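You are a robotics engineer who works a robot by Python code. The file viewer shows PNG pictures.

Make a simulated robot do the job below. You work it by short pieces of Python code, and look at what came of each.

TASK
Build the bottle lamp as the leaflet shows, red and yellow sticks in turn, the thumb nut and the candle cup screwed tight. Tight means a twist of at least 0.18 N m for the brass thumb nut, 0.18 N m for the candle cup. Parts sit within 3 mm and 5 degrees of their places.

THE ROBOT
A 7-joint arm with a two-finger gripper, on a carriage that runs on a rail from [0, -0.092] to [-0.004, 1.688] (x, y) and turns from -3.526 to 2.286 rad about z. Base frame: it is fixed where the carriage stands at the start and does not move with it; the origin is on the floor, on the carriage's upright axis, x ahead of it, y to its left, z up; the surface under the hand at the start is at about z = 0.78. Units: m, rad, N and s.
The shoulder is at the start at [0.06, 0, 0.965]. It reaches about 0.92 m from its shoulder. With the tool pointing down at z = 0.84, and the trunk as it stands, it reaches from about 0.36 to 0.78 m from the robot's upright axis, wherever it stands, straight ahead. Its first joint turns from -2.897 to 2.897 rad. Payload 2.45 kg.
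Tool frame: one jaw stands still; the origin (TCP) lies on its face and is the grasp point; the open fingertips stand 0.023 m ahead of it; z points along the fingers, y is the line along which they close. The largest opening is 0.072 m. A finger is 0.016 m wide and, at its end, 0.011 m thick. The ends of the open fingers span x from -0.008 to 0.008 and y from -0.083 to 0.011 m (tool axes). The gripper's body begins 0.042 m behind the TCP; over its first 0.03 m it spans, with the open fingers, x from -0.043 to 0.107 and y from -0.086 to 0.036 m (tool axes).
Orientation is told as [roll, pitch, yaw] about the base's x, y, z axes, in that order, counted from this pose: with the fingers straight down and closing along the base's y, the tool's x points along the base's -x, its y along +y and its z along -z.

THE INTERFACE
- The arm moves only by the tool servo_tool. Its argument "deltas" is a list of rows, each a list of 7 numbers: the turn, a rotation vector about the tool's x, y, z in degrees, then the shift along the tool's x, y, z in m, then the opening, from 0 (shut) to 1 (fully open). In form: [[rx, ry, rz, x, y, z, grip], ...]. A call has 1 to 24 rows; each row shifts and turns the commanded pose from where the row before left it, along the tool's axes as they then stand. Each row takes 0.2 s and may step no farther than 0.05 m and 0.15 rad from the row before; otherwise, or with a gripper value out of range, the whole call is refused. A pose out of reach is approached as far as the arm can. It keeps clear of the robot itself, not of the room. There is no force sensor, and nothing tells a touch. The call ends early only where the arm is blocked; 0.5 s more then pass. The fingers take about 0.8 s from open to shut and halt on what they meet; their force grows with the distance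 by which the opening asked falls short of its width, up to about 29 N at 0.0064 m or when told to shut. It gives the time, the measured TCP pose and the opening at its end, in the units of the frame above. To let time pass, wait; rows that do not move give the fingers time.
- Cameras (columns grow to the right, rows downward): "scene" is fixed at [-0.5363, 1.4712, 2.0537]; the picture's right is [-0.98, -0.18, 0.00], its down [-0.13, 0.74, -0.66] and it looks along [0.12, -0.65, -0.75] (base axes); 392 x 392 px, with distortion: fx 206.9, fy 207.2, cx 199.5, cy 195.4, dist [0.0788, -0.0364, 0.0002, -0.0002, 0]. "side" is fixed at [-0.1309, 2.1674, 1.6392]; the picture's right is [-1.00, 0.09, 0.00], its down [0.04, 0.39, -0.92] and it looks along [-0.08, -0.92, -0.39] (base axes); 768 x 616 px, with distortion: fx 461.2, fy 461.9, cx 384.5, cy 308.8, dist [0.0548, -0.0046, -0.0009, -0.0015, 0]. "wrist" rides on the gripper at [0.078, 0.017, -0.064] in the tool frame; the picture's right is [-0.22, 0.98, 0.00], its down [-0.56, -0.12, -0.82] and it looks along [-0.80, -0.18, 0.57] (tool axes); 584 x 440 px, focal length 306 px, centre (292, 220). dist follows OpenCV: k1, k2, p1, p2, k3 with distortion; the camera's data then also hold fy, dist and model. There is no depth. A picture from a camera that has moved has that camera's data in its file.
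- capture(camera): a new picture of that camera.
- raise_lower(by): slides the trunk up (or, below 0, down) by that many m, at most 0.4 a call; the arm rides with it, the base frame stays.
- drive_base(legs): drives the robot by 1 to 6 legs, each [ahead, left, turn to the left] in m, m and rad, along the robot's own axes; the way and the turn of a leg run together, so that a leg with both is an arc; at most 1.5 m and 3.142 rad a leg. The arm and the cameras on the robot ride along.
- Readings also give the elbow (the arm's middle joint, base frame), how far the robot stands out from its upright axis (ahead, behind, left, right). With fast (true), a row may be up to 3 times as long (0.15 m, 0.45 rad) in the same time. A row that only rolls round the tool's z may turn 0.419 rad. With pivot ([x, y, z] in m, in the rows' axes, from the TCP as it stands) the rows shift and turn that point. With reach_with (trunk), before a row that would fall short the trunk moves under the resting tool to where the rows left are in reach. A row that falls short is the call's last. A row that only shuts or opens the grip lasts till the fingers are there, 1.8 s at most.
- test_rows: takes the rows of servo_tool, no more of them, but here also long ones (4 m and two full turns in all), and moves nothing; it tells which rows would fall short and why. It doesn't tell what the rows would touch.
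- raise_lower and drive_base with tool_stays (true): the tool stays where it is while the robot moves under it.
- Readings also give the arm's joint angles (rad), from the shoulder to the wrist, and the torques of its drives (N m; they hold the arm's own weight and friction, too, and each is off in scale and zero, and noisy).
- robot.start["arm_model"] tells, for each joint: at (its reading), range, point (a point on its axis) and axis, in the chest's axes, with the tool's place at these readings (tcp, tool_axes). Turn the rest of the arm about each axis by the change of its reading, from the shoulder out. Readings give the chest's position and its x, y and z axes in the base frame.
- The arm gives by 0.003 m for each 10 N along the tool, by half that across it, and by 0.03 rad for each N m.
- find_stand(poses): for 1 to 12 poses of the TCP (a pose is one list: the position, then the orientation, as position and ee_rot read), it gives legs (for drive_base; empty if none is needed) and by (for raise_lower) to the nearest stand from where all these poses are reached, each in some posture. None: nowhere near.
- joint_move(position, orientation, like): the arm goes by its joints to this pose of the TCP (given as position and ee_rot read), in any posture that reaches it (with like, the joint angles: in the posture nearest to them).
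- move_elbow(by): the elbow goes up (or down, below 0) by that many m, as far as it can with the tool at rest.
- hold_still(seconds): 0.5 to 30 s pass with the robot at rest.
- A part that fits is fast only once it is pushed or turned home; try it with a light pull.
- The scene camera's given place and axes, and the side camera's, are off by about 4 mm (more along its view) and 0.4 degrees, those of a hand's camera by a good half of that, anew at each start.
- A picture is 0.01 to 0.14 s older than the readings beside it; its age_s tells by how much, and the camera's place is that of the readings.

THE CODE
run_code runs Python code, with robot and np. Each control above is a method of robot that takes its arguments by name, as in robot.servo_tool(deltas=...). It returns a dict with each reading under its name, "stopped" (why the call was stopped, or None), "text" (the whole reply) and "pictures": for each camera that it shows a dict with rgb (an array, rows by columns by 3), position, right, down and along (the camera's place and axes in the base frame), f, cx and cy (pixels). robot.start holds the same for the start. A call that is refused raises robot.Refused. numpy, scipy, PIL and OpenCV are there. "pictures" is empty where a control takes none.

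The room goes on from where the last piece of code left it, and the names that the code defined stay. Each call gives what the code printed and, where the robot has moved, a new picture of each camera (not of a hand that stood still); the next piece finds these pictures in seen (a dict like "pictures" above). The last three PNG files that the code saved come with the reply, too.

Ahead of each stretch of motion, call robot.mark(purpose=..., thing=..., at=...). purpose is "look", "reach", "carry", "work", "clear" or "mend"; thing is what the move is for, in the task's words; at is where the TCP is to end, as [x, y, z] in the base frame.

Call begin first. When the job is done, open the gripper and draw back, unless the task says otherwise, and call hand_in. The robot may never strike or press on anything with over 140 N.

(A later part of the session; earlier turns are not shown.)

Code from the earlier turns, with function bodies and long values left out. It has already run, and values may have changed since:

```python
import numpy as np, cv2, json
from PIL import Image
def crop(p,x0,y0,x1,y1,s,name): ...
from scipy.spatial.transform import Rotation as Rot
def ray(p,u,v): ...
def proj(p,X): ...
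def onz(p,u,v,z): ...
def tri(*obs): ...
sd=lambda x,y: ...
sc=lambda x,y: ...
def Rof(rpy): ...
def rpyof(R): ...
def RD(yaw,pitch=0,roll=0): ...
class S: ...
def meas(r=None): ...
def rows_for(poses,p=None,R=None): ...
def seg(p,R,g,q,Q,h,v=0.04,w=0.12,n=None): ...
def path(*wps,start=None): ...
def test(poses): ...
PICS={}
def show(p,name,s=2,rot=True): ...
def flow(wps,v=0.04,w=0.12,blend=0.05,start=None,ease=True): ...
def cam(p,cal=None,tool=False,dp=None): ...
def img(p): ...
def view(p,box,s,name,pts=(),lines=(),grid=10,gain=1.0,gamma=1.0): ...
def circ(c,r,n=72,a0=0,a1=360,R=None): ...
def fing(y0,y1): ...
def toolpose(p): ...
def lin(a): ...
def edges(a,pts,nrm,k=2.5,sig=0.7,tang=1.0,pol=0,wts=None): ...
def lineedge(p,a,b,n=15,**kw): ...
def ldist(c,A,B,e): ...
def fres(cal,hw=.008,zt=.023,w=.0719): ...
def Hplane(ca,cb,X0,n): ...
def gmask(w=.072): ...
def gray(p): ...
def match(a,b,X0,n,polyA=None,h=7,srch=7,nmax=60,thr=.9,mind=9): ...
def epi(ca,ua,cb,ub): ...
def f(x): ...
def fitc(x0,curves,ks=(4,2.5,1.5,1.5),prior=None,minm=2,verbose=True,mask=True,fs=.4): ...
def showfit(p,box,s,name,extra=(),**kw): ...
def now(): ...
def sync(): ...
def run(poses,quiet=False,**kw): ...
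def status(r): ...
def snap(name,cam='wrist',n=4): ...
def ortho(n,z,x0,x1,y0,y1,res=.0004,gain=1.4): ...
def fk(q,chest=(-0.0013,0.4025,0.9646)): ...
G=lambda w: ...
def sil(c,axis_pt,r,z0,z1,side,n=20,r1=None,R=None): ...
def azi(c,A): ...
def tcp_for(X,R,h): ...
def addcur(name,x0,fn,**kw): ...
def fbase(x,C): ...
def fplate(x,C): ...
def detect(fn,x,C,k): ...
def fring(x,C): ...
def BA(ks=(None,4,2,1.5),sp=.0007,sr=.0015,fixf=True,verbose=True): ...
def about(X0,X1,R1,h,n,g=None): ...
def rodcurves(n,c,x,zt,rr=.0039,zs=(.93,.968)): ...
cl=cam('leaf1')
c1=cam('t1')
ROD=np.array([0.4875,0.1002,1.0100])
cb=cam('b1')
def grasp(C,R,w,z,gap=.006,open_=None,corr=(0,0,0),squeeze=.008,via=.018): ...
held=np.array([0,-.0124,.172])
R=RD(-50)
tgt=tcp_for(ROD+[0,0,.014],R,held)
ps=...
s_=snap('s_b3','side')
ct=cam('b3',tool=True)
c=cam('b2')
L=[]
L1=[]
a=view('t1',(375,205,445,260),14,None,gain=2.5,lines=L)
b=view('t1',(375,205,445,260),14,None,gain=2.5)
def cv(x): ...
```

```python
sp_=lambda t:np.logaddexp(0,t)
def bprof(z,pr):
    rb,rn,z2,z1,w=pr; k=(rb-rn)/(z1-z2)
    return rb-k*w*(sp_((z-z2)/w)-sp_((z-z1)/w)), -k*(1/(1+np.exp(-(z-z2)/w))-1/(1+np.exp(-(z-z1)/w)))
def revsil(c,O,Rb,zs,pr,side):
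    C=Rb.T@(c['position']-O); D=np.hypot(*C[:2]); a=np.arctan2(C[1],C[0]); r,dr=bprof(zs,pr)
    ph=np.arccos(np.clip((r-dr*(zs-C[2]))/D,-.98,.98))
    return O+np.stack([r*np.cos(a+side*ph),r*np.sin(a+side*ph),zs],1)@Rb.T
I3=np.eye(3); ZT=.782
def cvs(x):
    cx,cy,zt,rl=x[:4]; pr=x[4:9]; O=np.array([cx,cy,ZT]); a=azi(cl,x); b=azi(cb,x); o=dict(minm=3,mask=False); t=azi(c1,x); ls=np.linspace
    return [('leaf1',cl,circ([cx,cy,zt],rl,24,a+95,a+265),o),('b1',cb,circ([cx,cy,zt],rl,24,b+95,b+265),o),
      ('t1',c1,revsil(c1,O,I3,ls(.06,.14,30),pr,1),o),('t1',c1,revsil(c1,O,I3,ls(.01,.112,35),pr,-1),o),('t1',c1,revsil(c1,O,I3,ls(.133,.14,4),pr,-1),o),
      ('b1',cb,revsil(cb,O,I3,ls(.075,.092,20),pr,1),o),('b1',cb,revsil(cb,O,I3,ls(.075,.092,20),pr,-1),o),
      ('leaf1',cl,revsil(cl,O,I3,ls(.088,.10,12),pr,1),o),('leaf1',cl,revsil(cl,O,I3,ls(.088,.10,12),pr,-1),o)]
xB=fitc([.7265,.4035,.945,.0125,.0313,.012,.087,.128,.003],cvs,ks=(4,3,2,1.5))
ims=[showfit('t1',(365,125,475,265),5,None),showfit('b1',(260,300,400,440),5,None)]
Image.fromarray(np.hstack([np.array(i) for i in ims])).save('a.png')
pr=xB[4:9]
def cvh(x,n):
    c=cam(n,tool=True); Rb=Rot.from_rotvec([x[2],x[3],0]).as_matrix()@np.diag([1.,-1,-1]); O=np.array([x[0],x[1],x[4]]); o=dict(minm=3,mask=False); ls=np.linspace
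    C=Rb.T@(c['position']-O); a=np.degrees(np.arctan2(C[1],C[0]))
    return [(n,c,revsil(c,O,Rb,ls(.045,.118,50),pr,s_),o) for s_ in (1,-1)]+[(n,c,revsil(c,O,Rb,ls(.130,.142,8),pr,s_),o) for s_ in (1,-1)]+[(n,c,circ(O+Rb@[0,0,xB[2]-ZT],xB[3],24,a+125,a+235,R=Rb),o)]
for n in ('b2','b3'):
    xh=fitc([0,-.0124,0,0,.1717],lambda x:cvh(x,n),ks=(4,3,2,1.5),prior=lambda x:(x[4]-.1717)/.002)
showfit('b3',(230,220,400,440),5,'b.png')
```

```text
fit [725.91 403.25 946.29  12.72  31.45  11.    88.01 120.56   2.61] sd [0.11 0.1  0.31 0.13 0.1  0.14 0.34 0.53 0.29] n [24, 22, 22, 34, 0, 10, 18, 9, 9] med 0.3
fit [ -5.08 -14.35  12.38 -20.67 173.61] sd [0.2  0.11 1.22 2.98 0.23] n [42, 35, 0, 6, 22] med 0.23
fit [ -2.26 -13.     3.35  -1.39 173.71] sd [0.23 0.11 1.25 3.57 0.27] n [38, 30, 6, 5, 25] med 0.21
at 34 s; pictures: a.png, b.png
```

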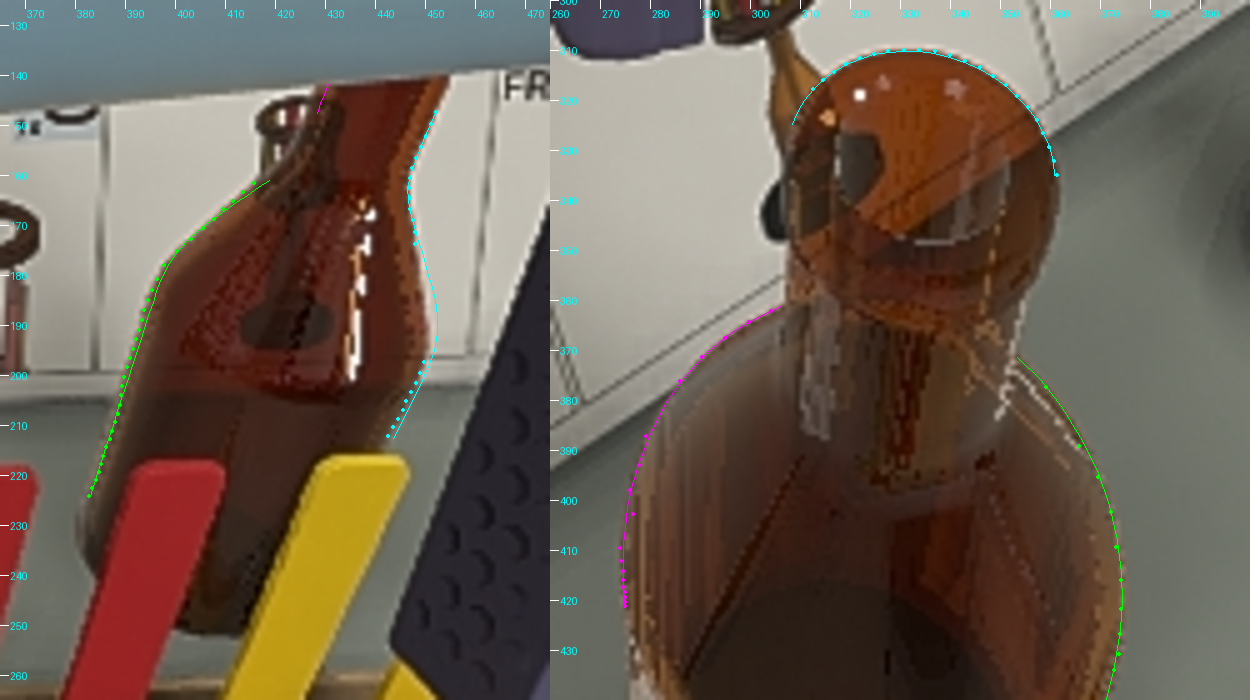

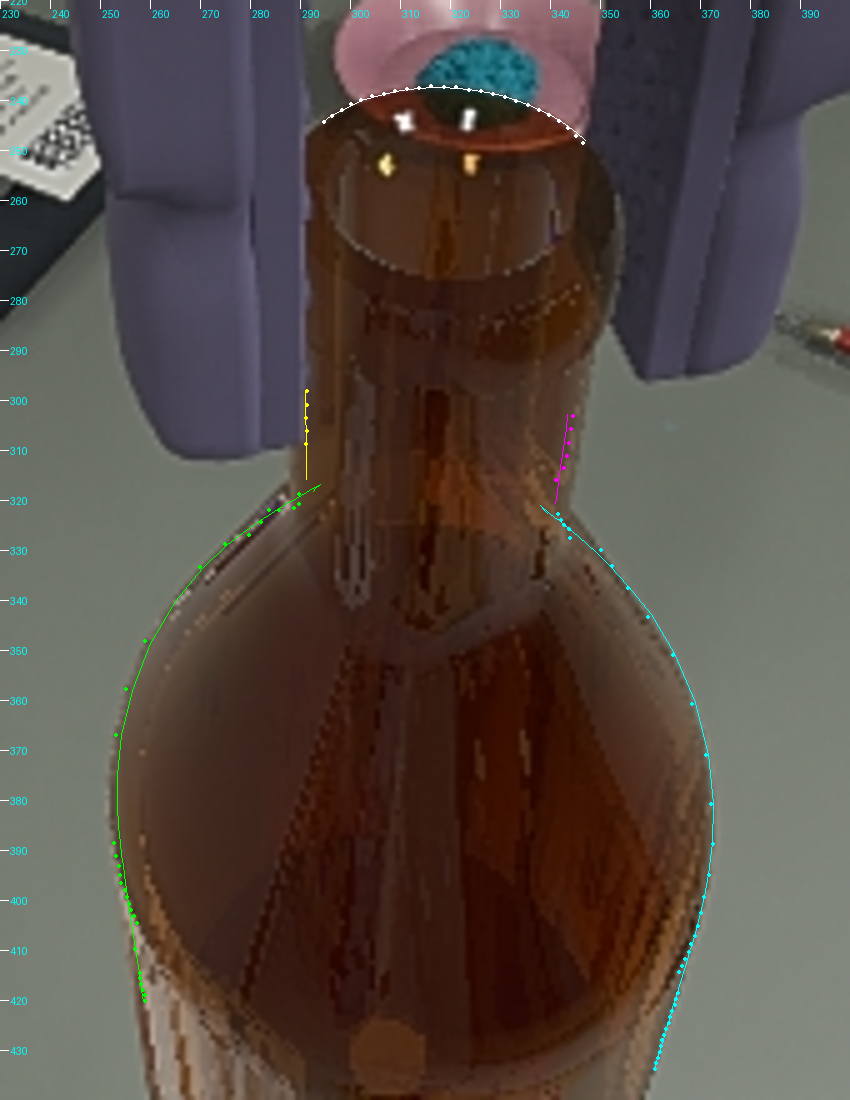

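```python
def sidecam(p):
    c={k:p[k] for k in ('position','right','down','along','f','fy','cx','cy','dist')}; return c
def side_offset(name,O,rb=.0315,zs=(.008,.075)):
    p=PICS[name]; c=sidecam(p); a=p['rgb'].astype(float)
    def centre(X,half,k):
        uv=proj(c,X); out=[]
        for u,v in uv:
            v=np.floor(v+SO[1])+.5; 
            out.append(v)
        vs=np.unique(out); us=np.interp(vs-SO[1],uv[::-1,1],uv[::-1,0])+SO[0]; res=[]
        for u,v in zip(us,vs):
            e,m,ok=edges(a,np.array([[u-half,v],[u+half,v]]),np.array([[1.,0],[1.,0]]),k=k,tang=0); res.append(e[:,0].mean()-u if ok.all() else np.nan)
        return np.array(res)
    zr=np.linspace(.88,.97,30); Xr=np.stack([0*zr+ROD[0],0*zr+ROD[1],zr],1); uv=proj(c,Xr); res=[]
    for v in np.arange(np.ceil(uv[:,1].min()+SO[1]),uv[:,1].max()+SO[1])+.5:
        u=np.interp(v-SO[1],uv[::-1,1],uv[::-1,0])+SO[0]; i=int(u); row=a[int(v),i-4:i+5,2]; bg=(row[:2].mean()+row[-2:].mean())/2; w=np.clip(bg-row,0,None)[2:7]
        res.append((w*(np.arange(i-2,i+3)+.5)).sum()/w.sum()-u)
    zb=np.linspace(*zs,20)+O[2]; rb_=centre(np.stack([0*zb+O[0],0*zb+O[1],zb],1),rb*461/2.08,2.5)
    print('rod',np.round(np.median(res),2),np.round(np.std(res),2),'bottle',rb_.round(2))
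    return np.nanmedian(rb_)-np.median(res)
p=snap('s_b3','side',n=10); c=sidecam(p); print(proj(c,[ROD,[*ROD[:2],.81]])); SO=np.zeros(2)
view(p['rgb'],(185,215,235,320),9,'a.png',grid=5,pts=[proj(c,[ROD,[*ROD[:2],.81],[*ROD[:2],1.0266]])],gain=1.5)
```

```text
[[205.6837 261.26  ]
 [212.4282 302.5426]]
at 34 s; pictures: a.png
```

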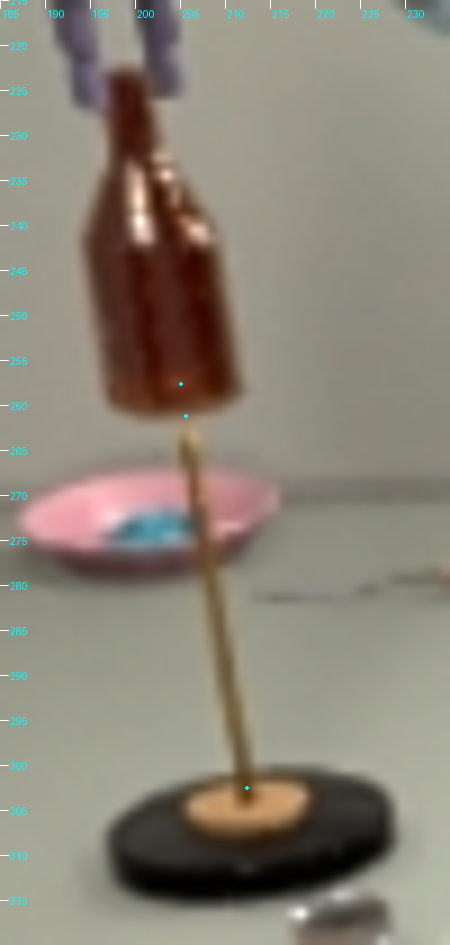

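```python
SO=np.array([0,1.5]); tp,tR=now(); held=np.array([-.002,-.0126,.1725]); O=tp+tR@held; print(O)
d=side_offset('s_b3',O); print('px',d,'mm along -x',d*2.08/461*1000)
```

```text
[0.4903 0.0989 1.0261]
rod -0.0 0.22 bottle [ 0.05 -0.05 -0.05 -0.05 -0.15 -0.1  -0.15 -0.1  -0.1  -0.15 -0.05 -0.1  -0.05 -0.25 -0.2  -0.15]
px -0.09981347483041247 mm along -x -0.450351469950668
at 34 s; pictures: none, as the robot has not moved
```

```python
R=RD(20)
robot.mark(purpose='carry',thing='bottle',at=tcp_for([*ROD[:2],.81],R,held).tolist())
ps=about(S.p+S.R@held,ROD+[0,0,.004],R,held,11); test(ps)
r=run(ps)
p=snap('b4'); s_=snap('s_b4','side',n=10); tp,tR=now(); O=tp+tR@held; print('foot by wrist estimate',O)
d=side_offset('s_b4',O); print('px',d,'mm along -x',d*2.08/461*1000)
view('b4',(240,340,390,440),7,'b.png',gain=2); view(s_['rgb'],(185,215,235,320),9,'a.png',grid=5,gain=1.5)
```

```text
every row is in reach
t 36.4 stop None p [0.4823 0.1119 1.1883] rpy [-0.    0.19 19.92] w 0.0248 | err [1.  0.5 1.8] [-0.07  0.18 -0.08] | vs accumulated [1.  0.5 1.8] [-0.07  0.18 -0.08]
   q [0.419, 0.401, -0.295, 1.164, -0.522, 1.944, -1.669] tau [1.23, -20.9, -0.82, -8.46, -0.3, 0.0, -0.08] chest z 0.9651
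foot by wrist estimate [0.4879 0.1005 1.0158]
rod -0.01 0.21 bottle [-0.6  -0.2  -0.2  -0.25 -0.25 -0.2  -0.25 -0.25 -0.25 -0.3  -0.25 -0.2  -0.25 -0.25 -0.35]
px -0.24404261501535984 mm along -x -1.101103338897936
at 36 s; pictures: scene, wrist, side, b.png, a.png
```

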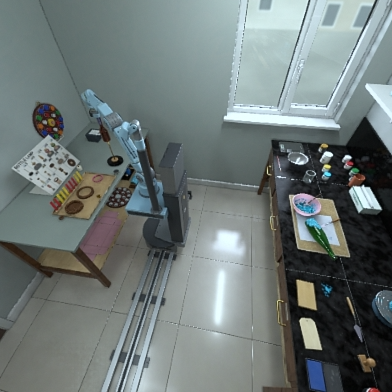

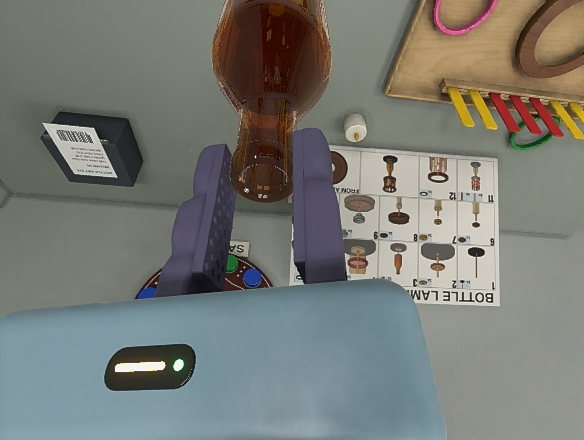

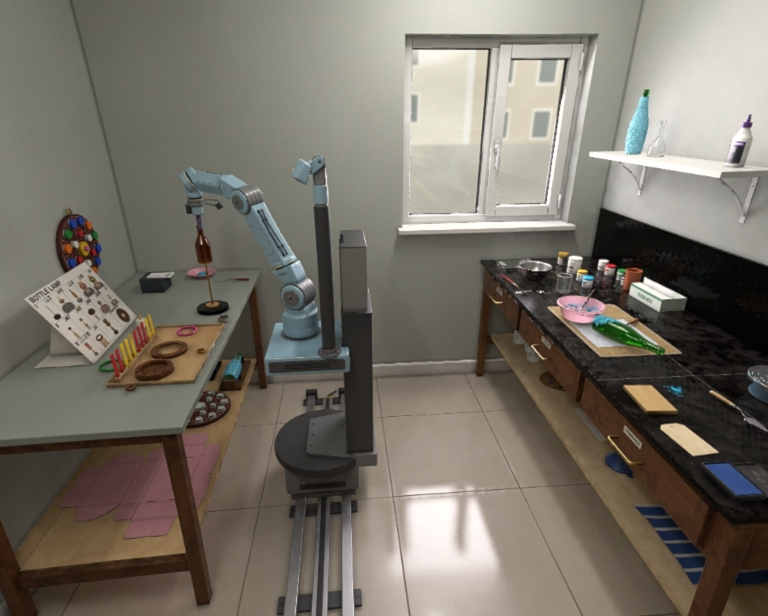

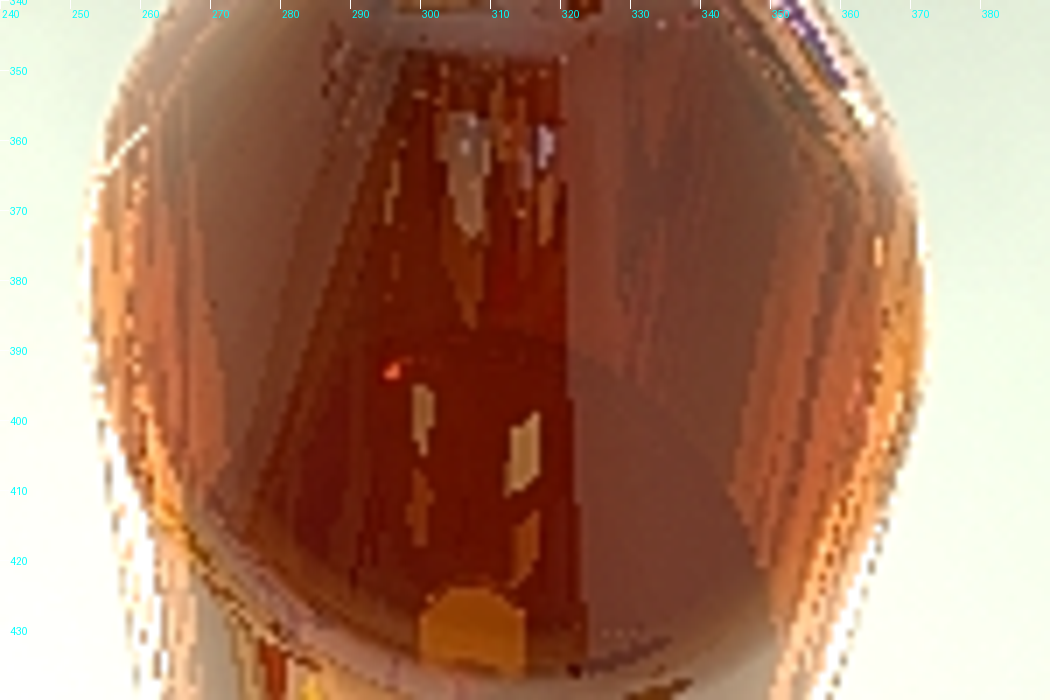

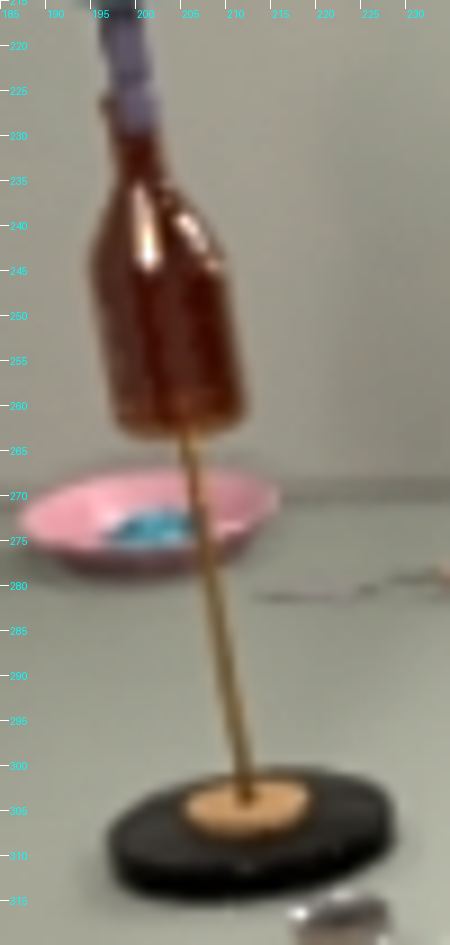

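```python
q=S.p+[-.0011,-.0004,0]
r=run(path(dict(p=q+[0,0,-.002],n=1),dict(p=q+[0,0,-.0125],n=4)))
p=snap('b5'); view('b5',(240,340,390,440),7,'b.png',gain=2)
```

```text
t 37.9 stop None p [0.4812 0.1106 1.1748] rpy [ 0.01  0.26 19.95] w 0.0248 | err [ 1.  -0.4  0.8] [-0.08  0.25 -0.05] | vs accumulated [ 1.  -0.4  0.8] [-0.08  0.25 -0.05]
   q [0.417, 0.396, -0.295, 1.211, -0.494, 1.885, -1.642] tau [0.69, -19.83, -0.36, -9.14, -0.31, -0.08, 0.04] chest z 0.9651
at 38 s; pictures: scene, wrist, side, b.png
```

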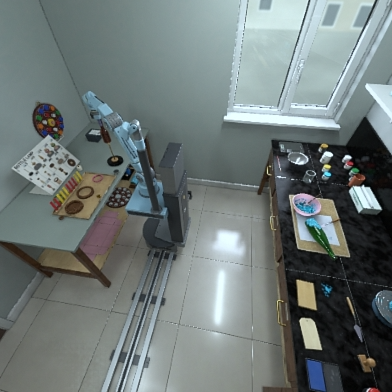

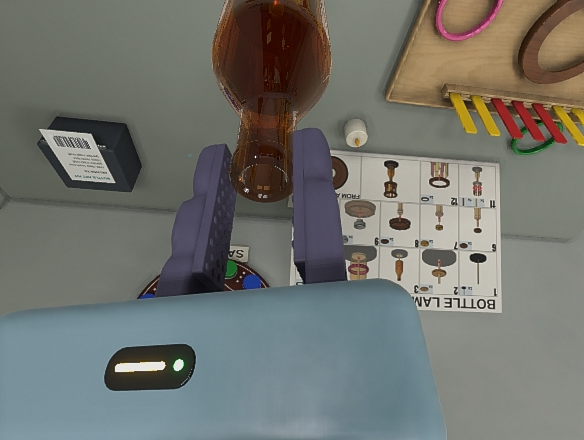

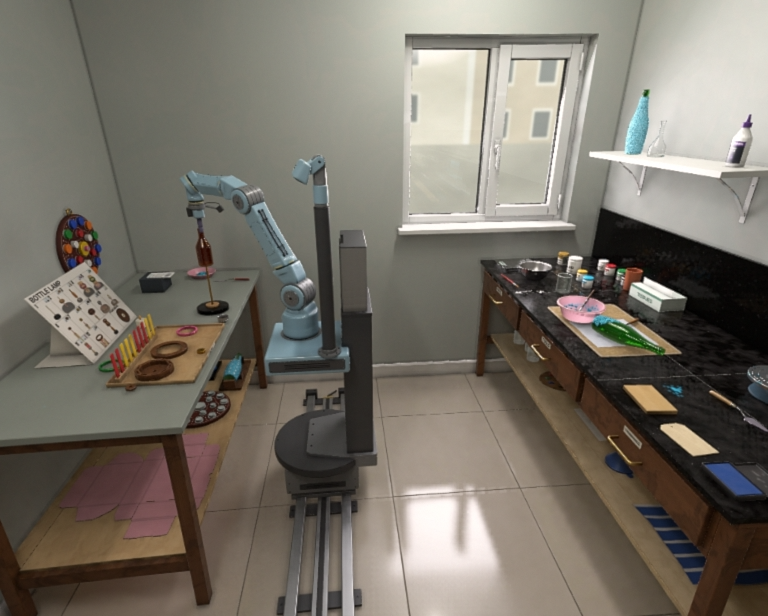

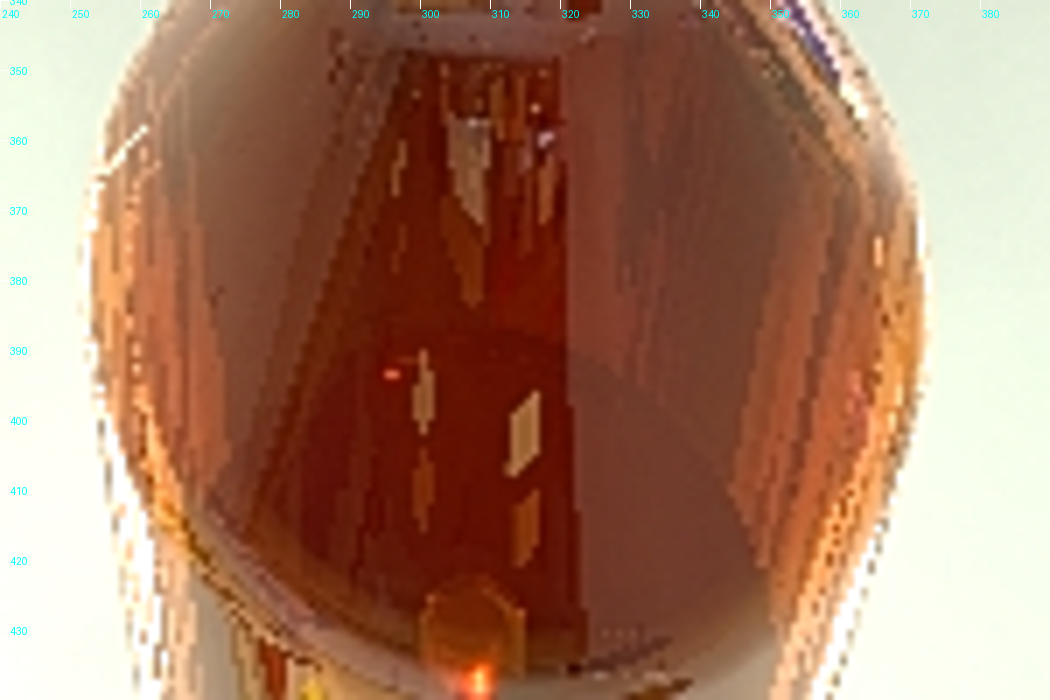

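```python
r=run(flow([dict(p=[S.p[0],S.p[1]+.0003,0.818+.1725])],v=.02))
p=snap('b6'); c=cam('b6'); view('b6',(200,130,440,440),4,'b.png',gain=1.5,pts=[proj(c,ROD)],lines=[proj(c,circ([*ROD[:2],.7995],.0695))])
s_=snap('s_b6','side',n=10); view(s_['rgb'],(185,245,235,320),12,'a.png',grid=5,gain=1.5)
```

```text
t 40.5 stop None p [0.4791 0.1125 0.9917] rpy [ 0.02  0.31 19.93] w 0.0248 | err [-1.1  1.2  1.2] [-0.08  0.29 -0.07] | vs accumulated [-1.1  1.2  1.2] [-0.08  0.29 -0.07]
   q [0.417, 0.476, -0.265, 1.66, -0.195, 1.206, -1.405] tau [0.44, -21.26, -0.87, -7.98, -0.17, -0.04, -0.02] chest z 0.9651
at 40 s; pictures: scene, wrist, side, b.png, a.png
```

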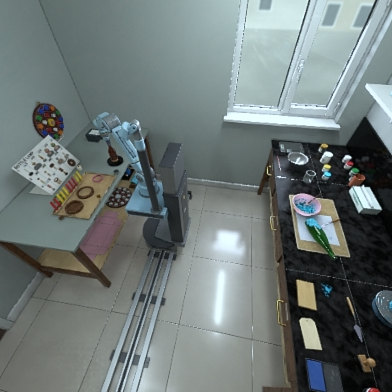

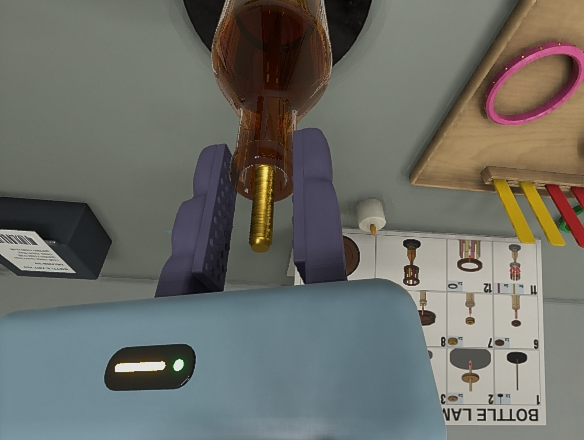

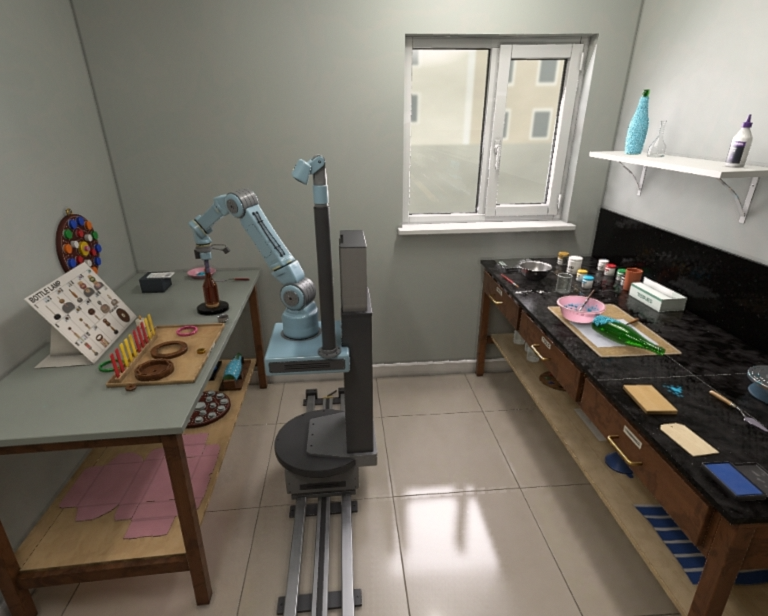

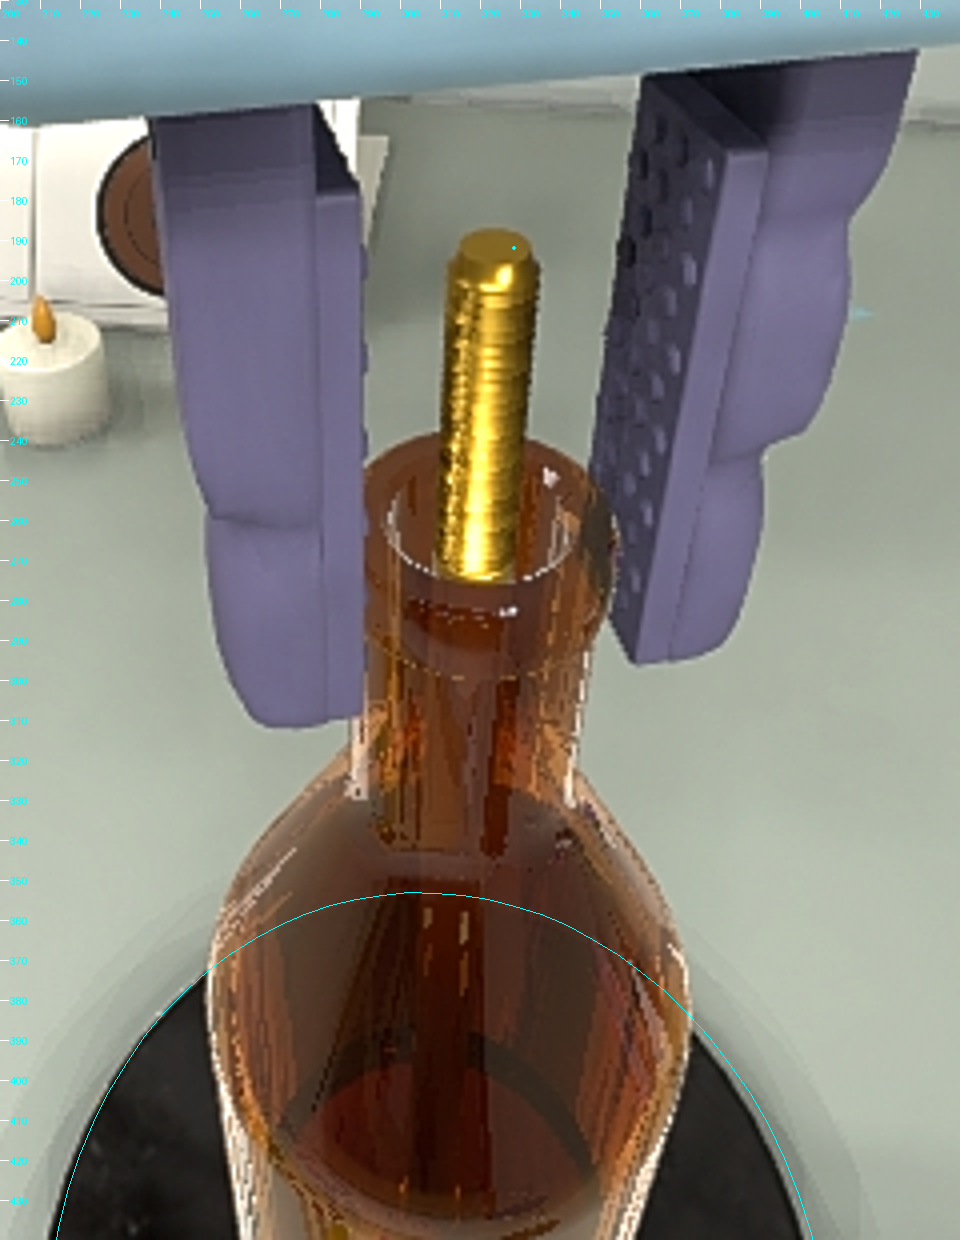

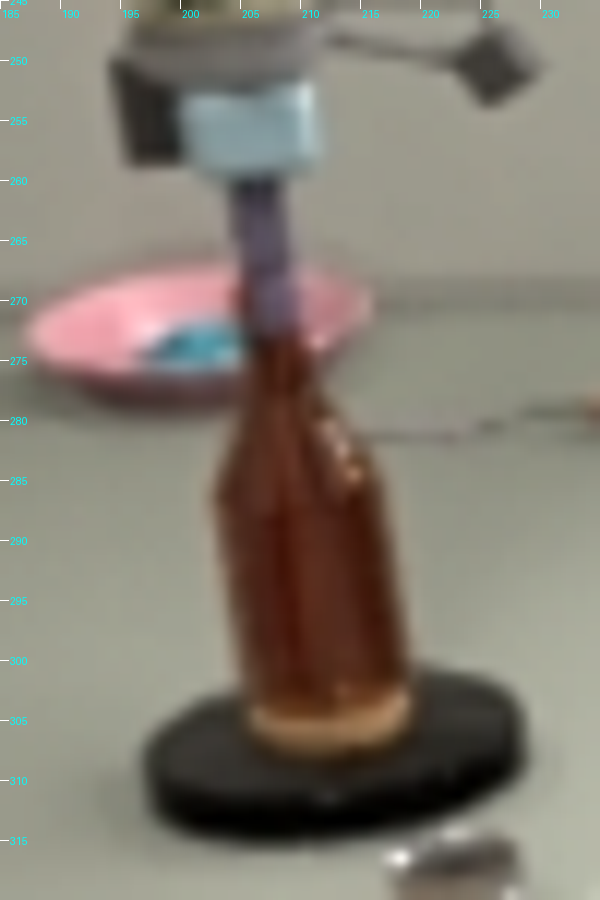

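```python
def tipfit(n,guess=None,zs=None):
    """rod tip in the picture, height known"""
    c=cam(n); g=ROD[:2] if guess is None else guess; a=azi(c,g); zs=zs or (ROD[2]-.02,ROD[2]-.004)
    return fitc(g,lambda x:[(n,c,circ([*x,ROD[2]],.003,12,a+110,a+250),dict(mask=False))]+[(n,c,sil(c,x,.0039,*zs,s_,8),dict(mask=False)) for s_ in (1,-1)],ks=(3,2,1.5))
c=cam('b6'); g=onz(c,324,191.5,ROD[2]); t=tipfit('b6',g[:2]); tp,tR=toolpose(PICS['b6']); print('tip in tool',tR.T@(np.r_[t,ROD[2]]-tp))
x=fitc([0,-.0124,.008],lambda x:[('b6',ct,circ([x[0],x[1],.009],x[2],14,azi(ct,x)-80,azi(ct,x)+80),dict(mask=False)),('b6',ct,circ([x[0],x[1],.009],.0125,14,azi(ct,x)+115,azi(ct,x)+245),dict(mask=False))])
for n,uv in (('r4',(360.5,262)),('r5',(393.5,158.5))):
    g=onz(cam(n),*uv,ROD[2]); tipfit(n,g[:2],(1.003,1.007))
```

```text
fit [487.45 101.69] sd [0.07 0.03] n [13, 8, 8] med 0.1
tip in tool [-0.0041 -0.013  -0.0184]
fit [ -1.76 -12.29   9.51] sd [0.08 0.06 0.07] n [9, 13] med 0.1
fit [488.39 100.07] sd [0.05 0.06] n [13, 8, 8] med 0.11
fit [488.21  98.78] sd [0.05 0.08] n [13, 7, 8] med 0.12
at 40 s; pictures: none, as the robot has not moved
```

```python
q=S.p+[.0012,-.0003,0]
r=run(path(dict(p=q+[0,0,-.006],n=2),dict(p=q+[0,0,-.0115],n=3)))
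p=snap('b7'); c=cam('b7'); view('b7',(200,130,440,440),4,'b.png',gain=1.5,pts=[proj(c,ROD)])
```

```text
t 41.6 stop None p [0.4821 0.1115 0.984 ] rpy [ 0.06  0.19 19.95] w 0.0248 | err [0.7 0.5 5. ] [-0.01  0.2  -0.05] | vs accumulated [0.7 0.5 5. ] [-0.01  0.2  -0.05]
   q [0.396, 0.492, -0.293, 1.662, -0.168, 1.19, -1.415] tau [1.28, -15.83, -0.74, -5.85, -0.26, -0.41, -0.09] chest z 0.9645
at 42 s; pictures: scene, wrist, side, b.png
```

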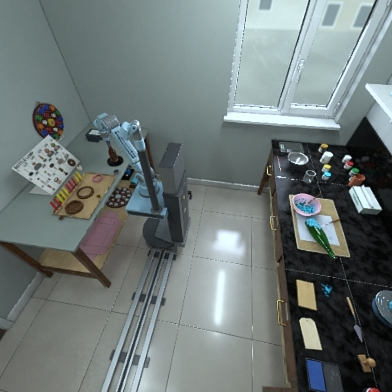

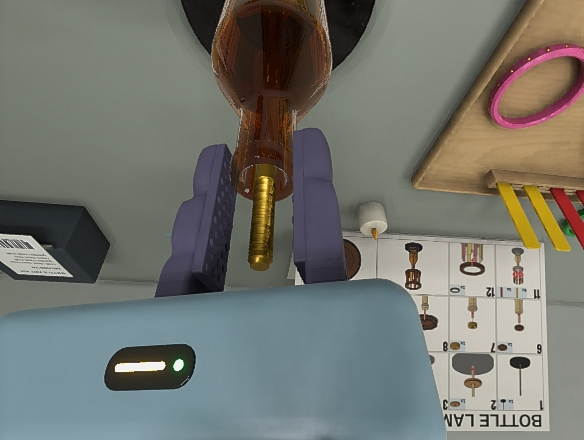

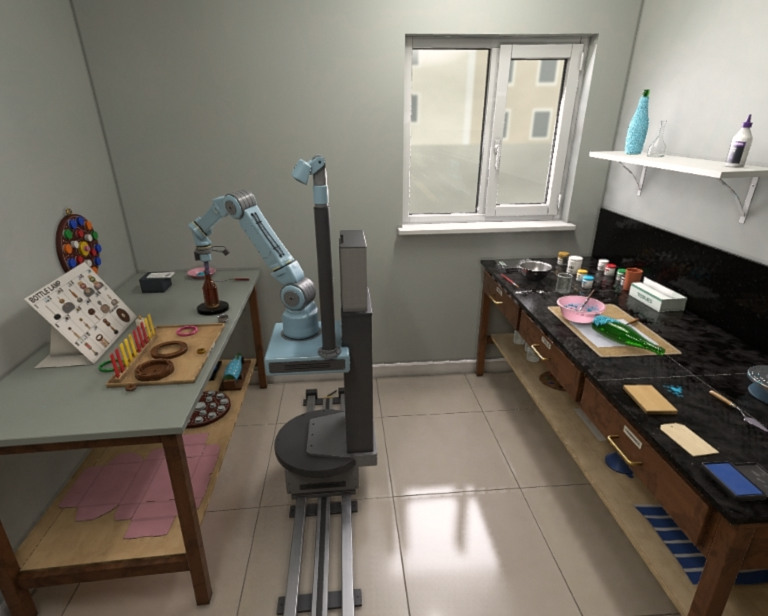

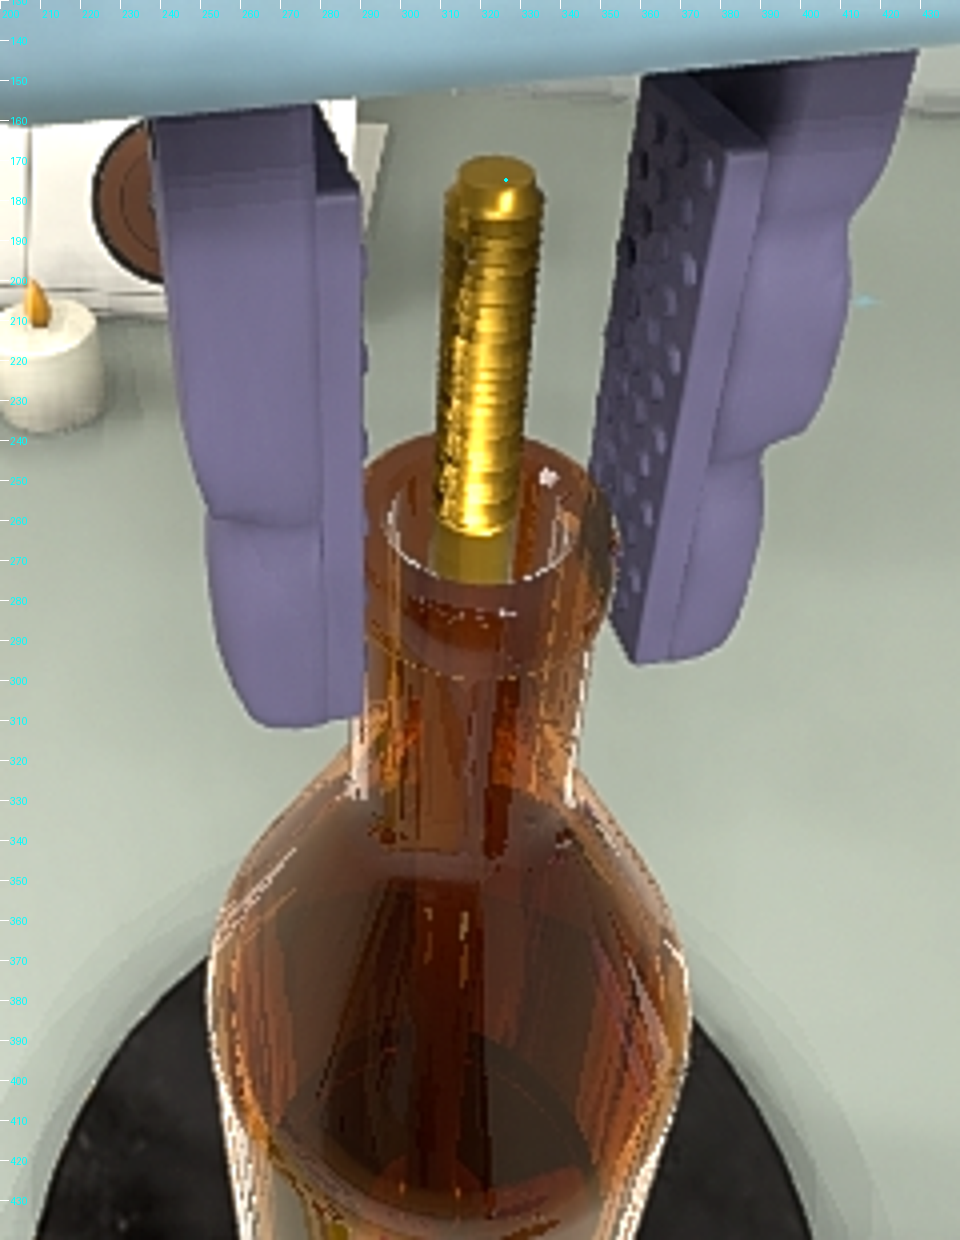

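```python
c=cam('b7'); print(onz(c,43,352,.79),onz(c1,548,385,.79))
def cv(x):
    cx,cy,zt,zb,ro,ri=x; out=[]
    for n in ('b7','t1','b6'):
        c=cam(n); a=azi(c,x); o=dict(wts=[1,-2,1.0],minm=4)
        out+=[(n,c,circ([cx,cy,zt],ro,20,a+110,a+250),o),(n,c,circ([cx,cy,zb],ro,20,a-65,a+65),o),(n,c,circ([cx,cy,zt],ri,20,a-60,a+60),o),(n,c,circ([cx,cy,zb],ri,20,a+120,a+240),o)]
    return out
q=onz(c1,548,385,.79)
xp=fitc([.5345,.3465,.795,.787,.042,.035],cv,ks=(7,4,2,1.5))
showfit('b7',(0,300,110,410),8,'a.png'); showfit('t1',(480,325,584,440),8,'b.png')
```

```text
[0.5298 0.3498 0.79  ] [0.5296 0.3407 0.79  ]
fit [532.09 347.69 795.5  786.44  39.61  33.56] sd [0.09 0.05 0.21 0.21 0.17 0.18] n [15, 20, 21, 21, 13, 19, 21, 20, 14, 13, 17, 21] med 0.27
at 42 s; pictures: a.png, b.png
```

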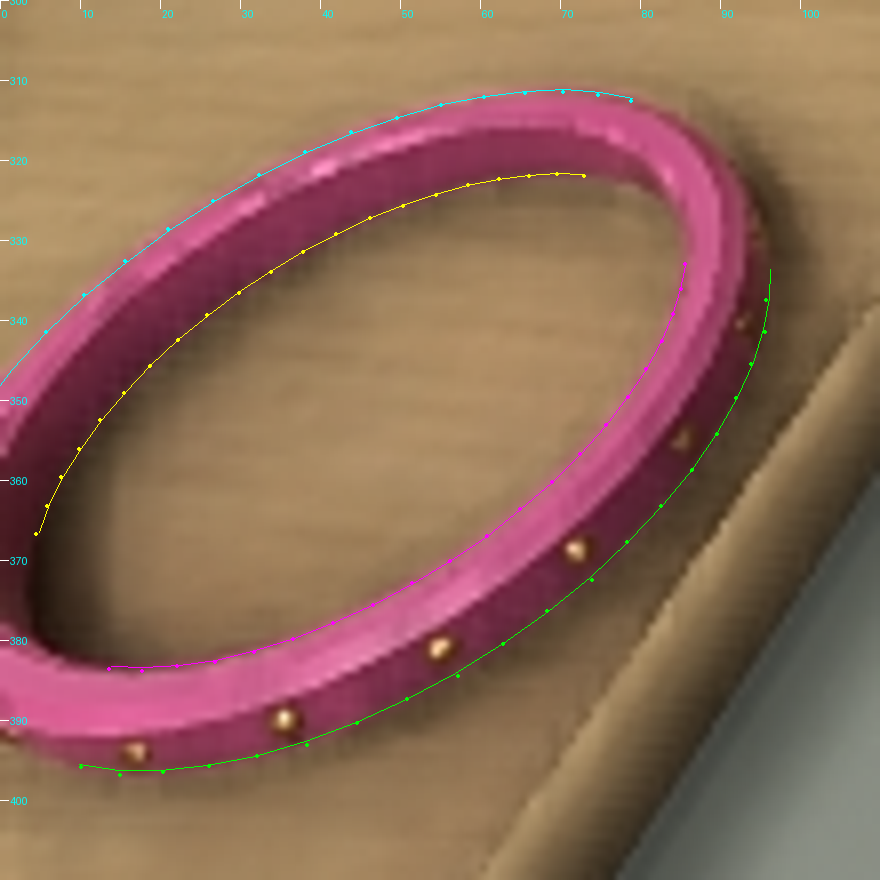

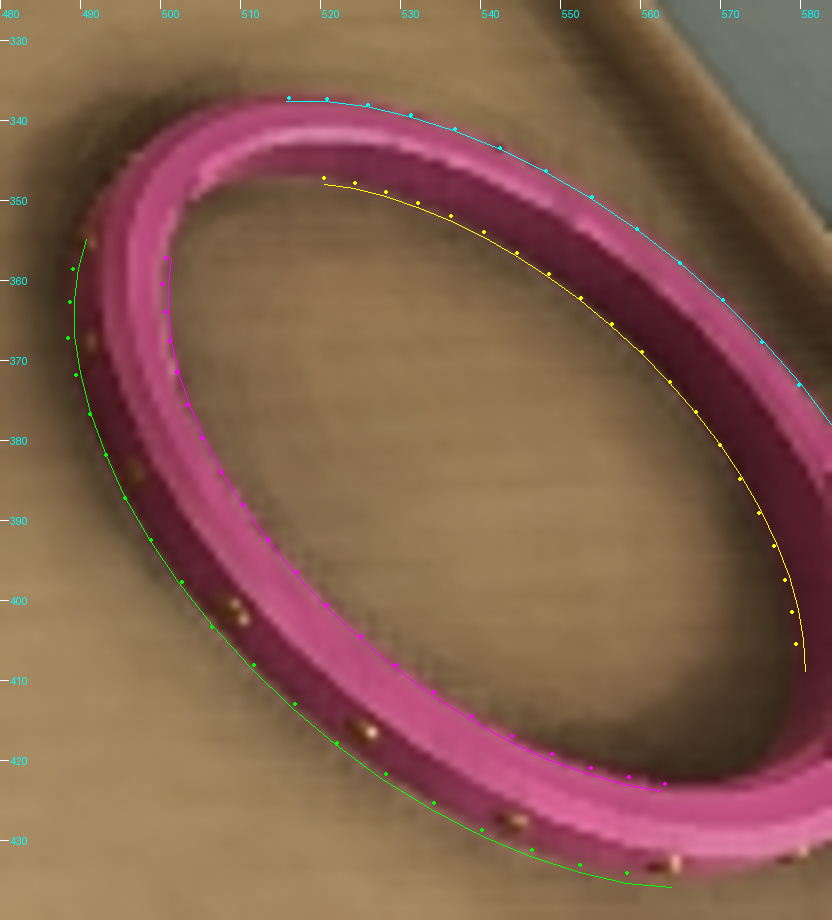

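```python
def release(dy=.005,w=.04,up=0.0):
    ps=[]
    if up: ps+=path(dict(p=S.p+[0,0,up],n=1))
    st=ps[-1] if ps else (S.p,S.R,S.g); w0=S.last['gripper_width']
    ps+=path(dict(g=G(w0+.004),n=1),dict(p=st[0]+S.R@[0,dy,0],g=G(w),n=2),start=st); return ps
robot.mark(purpose='clear',thing='bottle',at=[S.p[0],S.p[1],1.06])
ps=release(.006,.038,.003); r=run(ps,quiet=True)
PINK=np.array([.5321,.3477,.796]); R=RD(20); wall=PINK+R@[0,.03675,0]
robot.mark(purpose='reach',thing='pink bangle',at=[*(PINK+R@[0,.04,0])[:2],.8105])
hov=wall+R@[0,.0105,0]; hov[2]=.855
ps=flow([dict(p=[S.p[0],S.p[1],1.075],b=.03),dict(p=[.50,.26,1.03],g=G(.03),b=.08),dict(p=hov+[0,0,.03],R=R,g=G(.023),b=.02),dict(p=hov)],v=.045)
r=run(ps)
p=snap('p1'); c=cam('p1'); view('p1',(200,130,584,440),3.4,'b.png',grid=20,lines=[proj(c,circ(PINK,.04)),proj(c,circ(PINK,.0335))])
```

```text
t 45.7 stop None p [0.5156 0.3931 0.8552] rpy [-0.01  0.15 19.9 ] w 0.023 | err [-0.4  1.   0.2] [-0.06  0.13 -0.1 ] | vs accumulated [-0.4  1.   0.2] [-0.06  0.13 -0.1 ]
   q [-0.087, 0.565, -0.141, 2.005, -0.035, 0.677, -0.672] tau [1.21, -20.44, -0.51, -5.38, -0.21, 0.05, -0.03] chest z 0.9644
at 46 s; pictures: scene, wrist, side, b.png
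```

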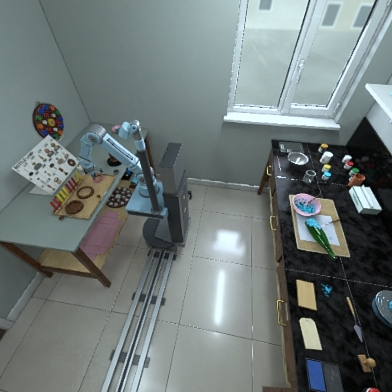

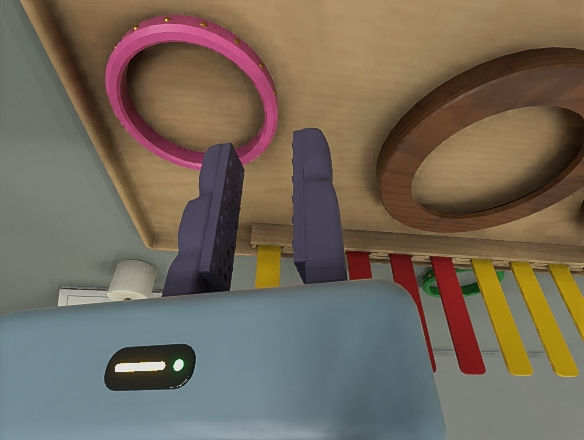

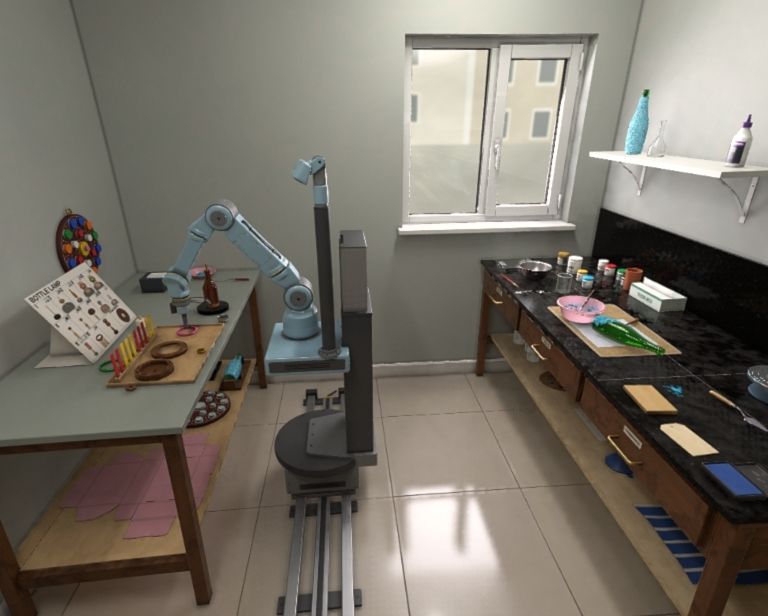

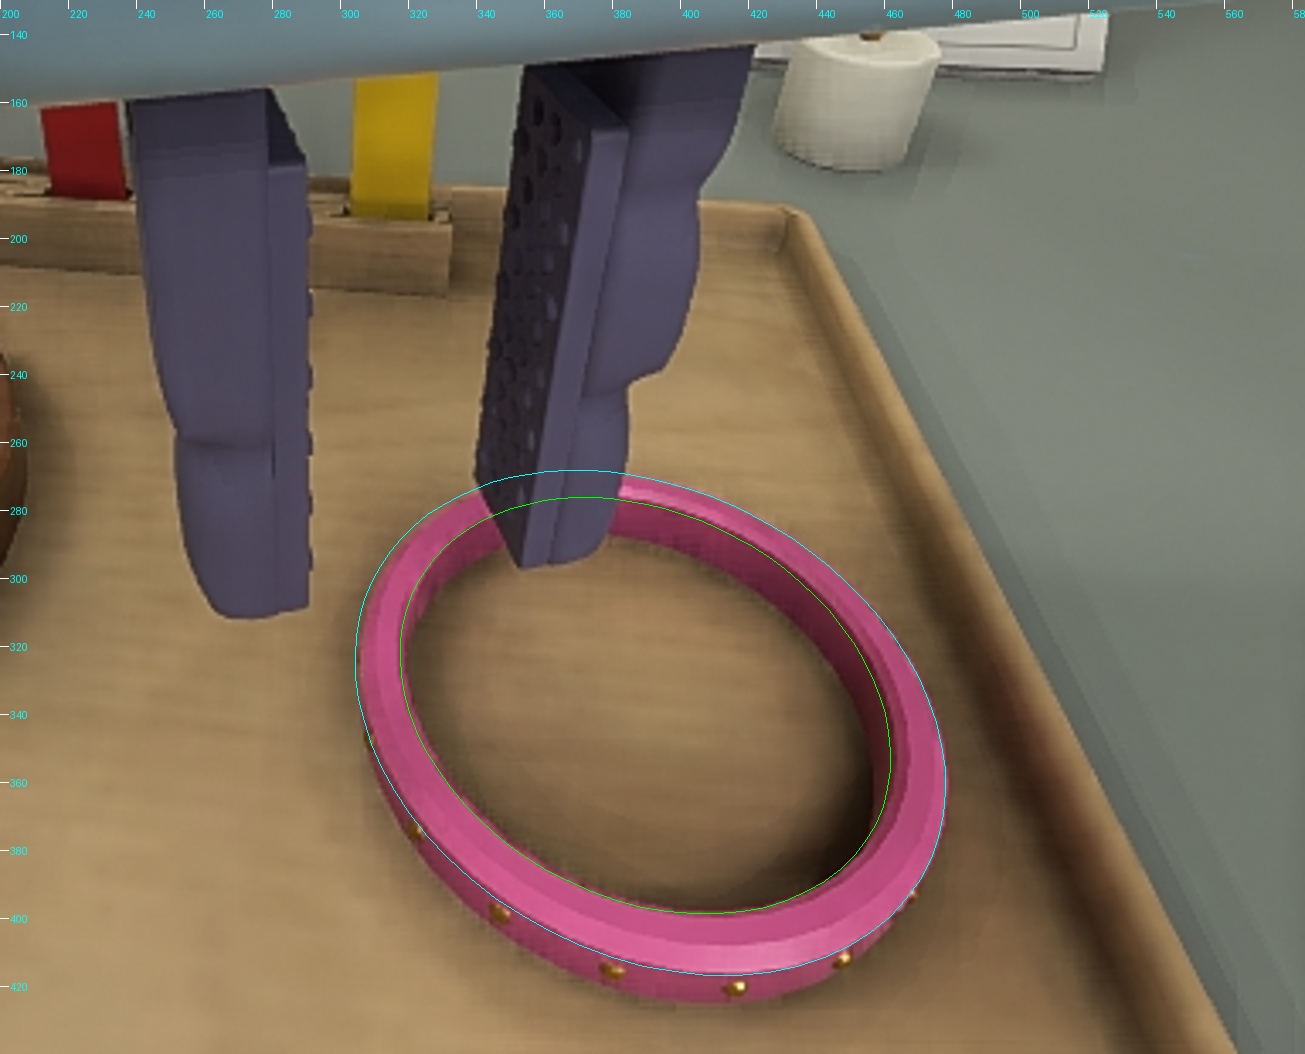

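```python
wall=PINK+R@[0,.0363,0]
r=run(grasp(wall,R,.0075,.8103,gap=.007,open_=.023,via=.015,corr=(0,-.0005,0)))
p=snap('p2'); c=cam('p2'); view('p2',(200,130,584,440),3.4,'b.png',grid=20,lines=[proj(c,circ(PINK,.04)),proj(c,circ(PINK,.0335))])
```

```text
t 47.9 stop None p [0.5183 0.3857 0.8118] rpy [ 0.12  0.29 19.96] w 0.0062 | err [0.1 0.3 1.5] [ 0.01  0.31 -0.04] | vs accumulated [0.1 0.3 1.5] [ 0.01  0.31 -0.04]
   q [-0.068, 0.656, -0.14, 2.014, 0.04, 0.564, -0.698] tau [0.47, -20.7, -0.74, -4.61, -0.17, 0.05, -0.06] chest z 0.9648
at 48 s; pictures: scene, wrist, side, b.png
```

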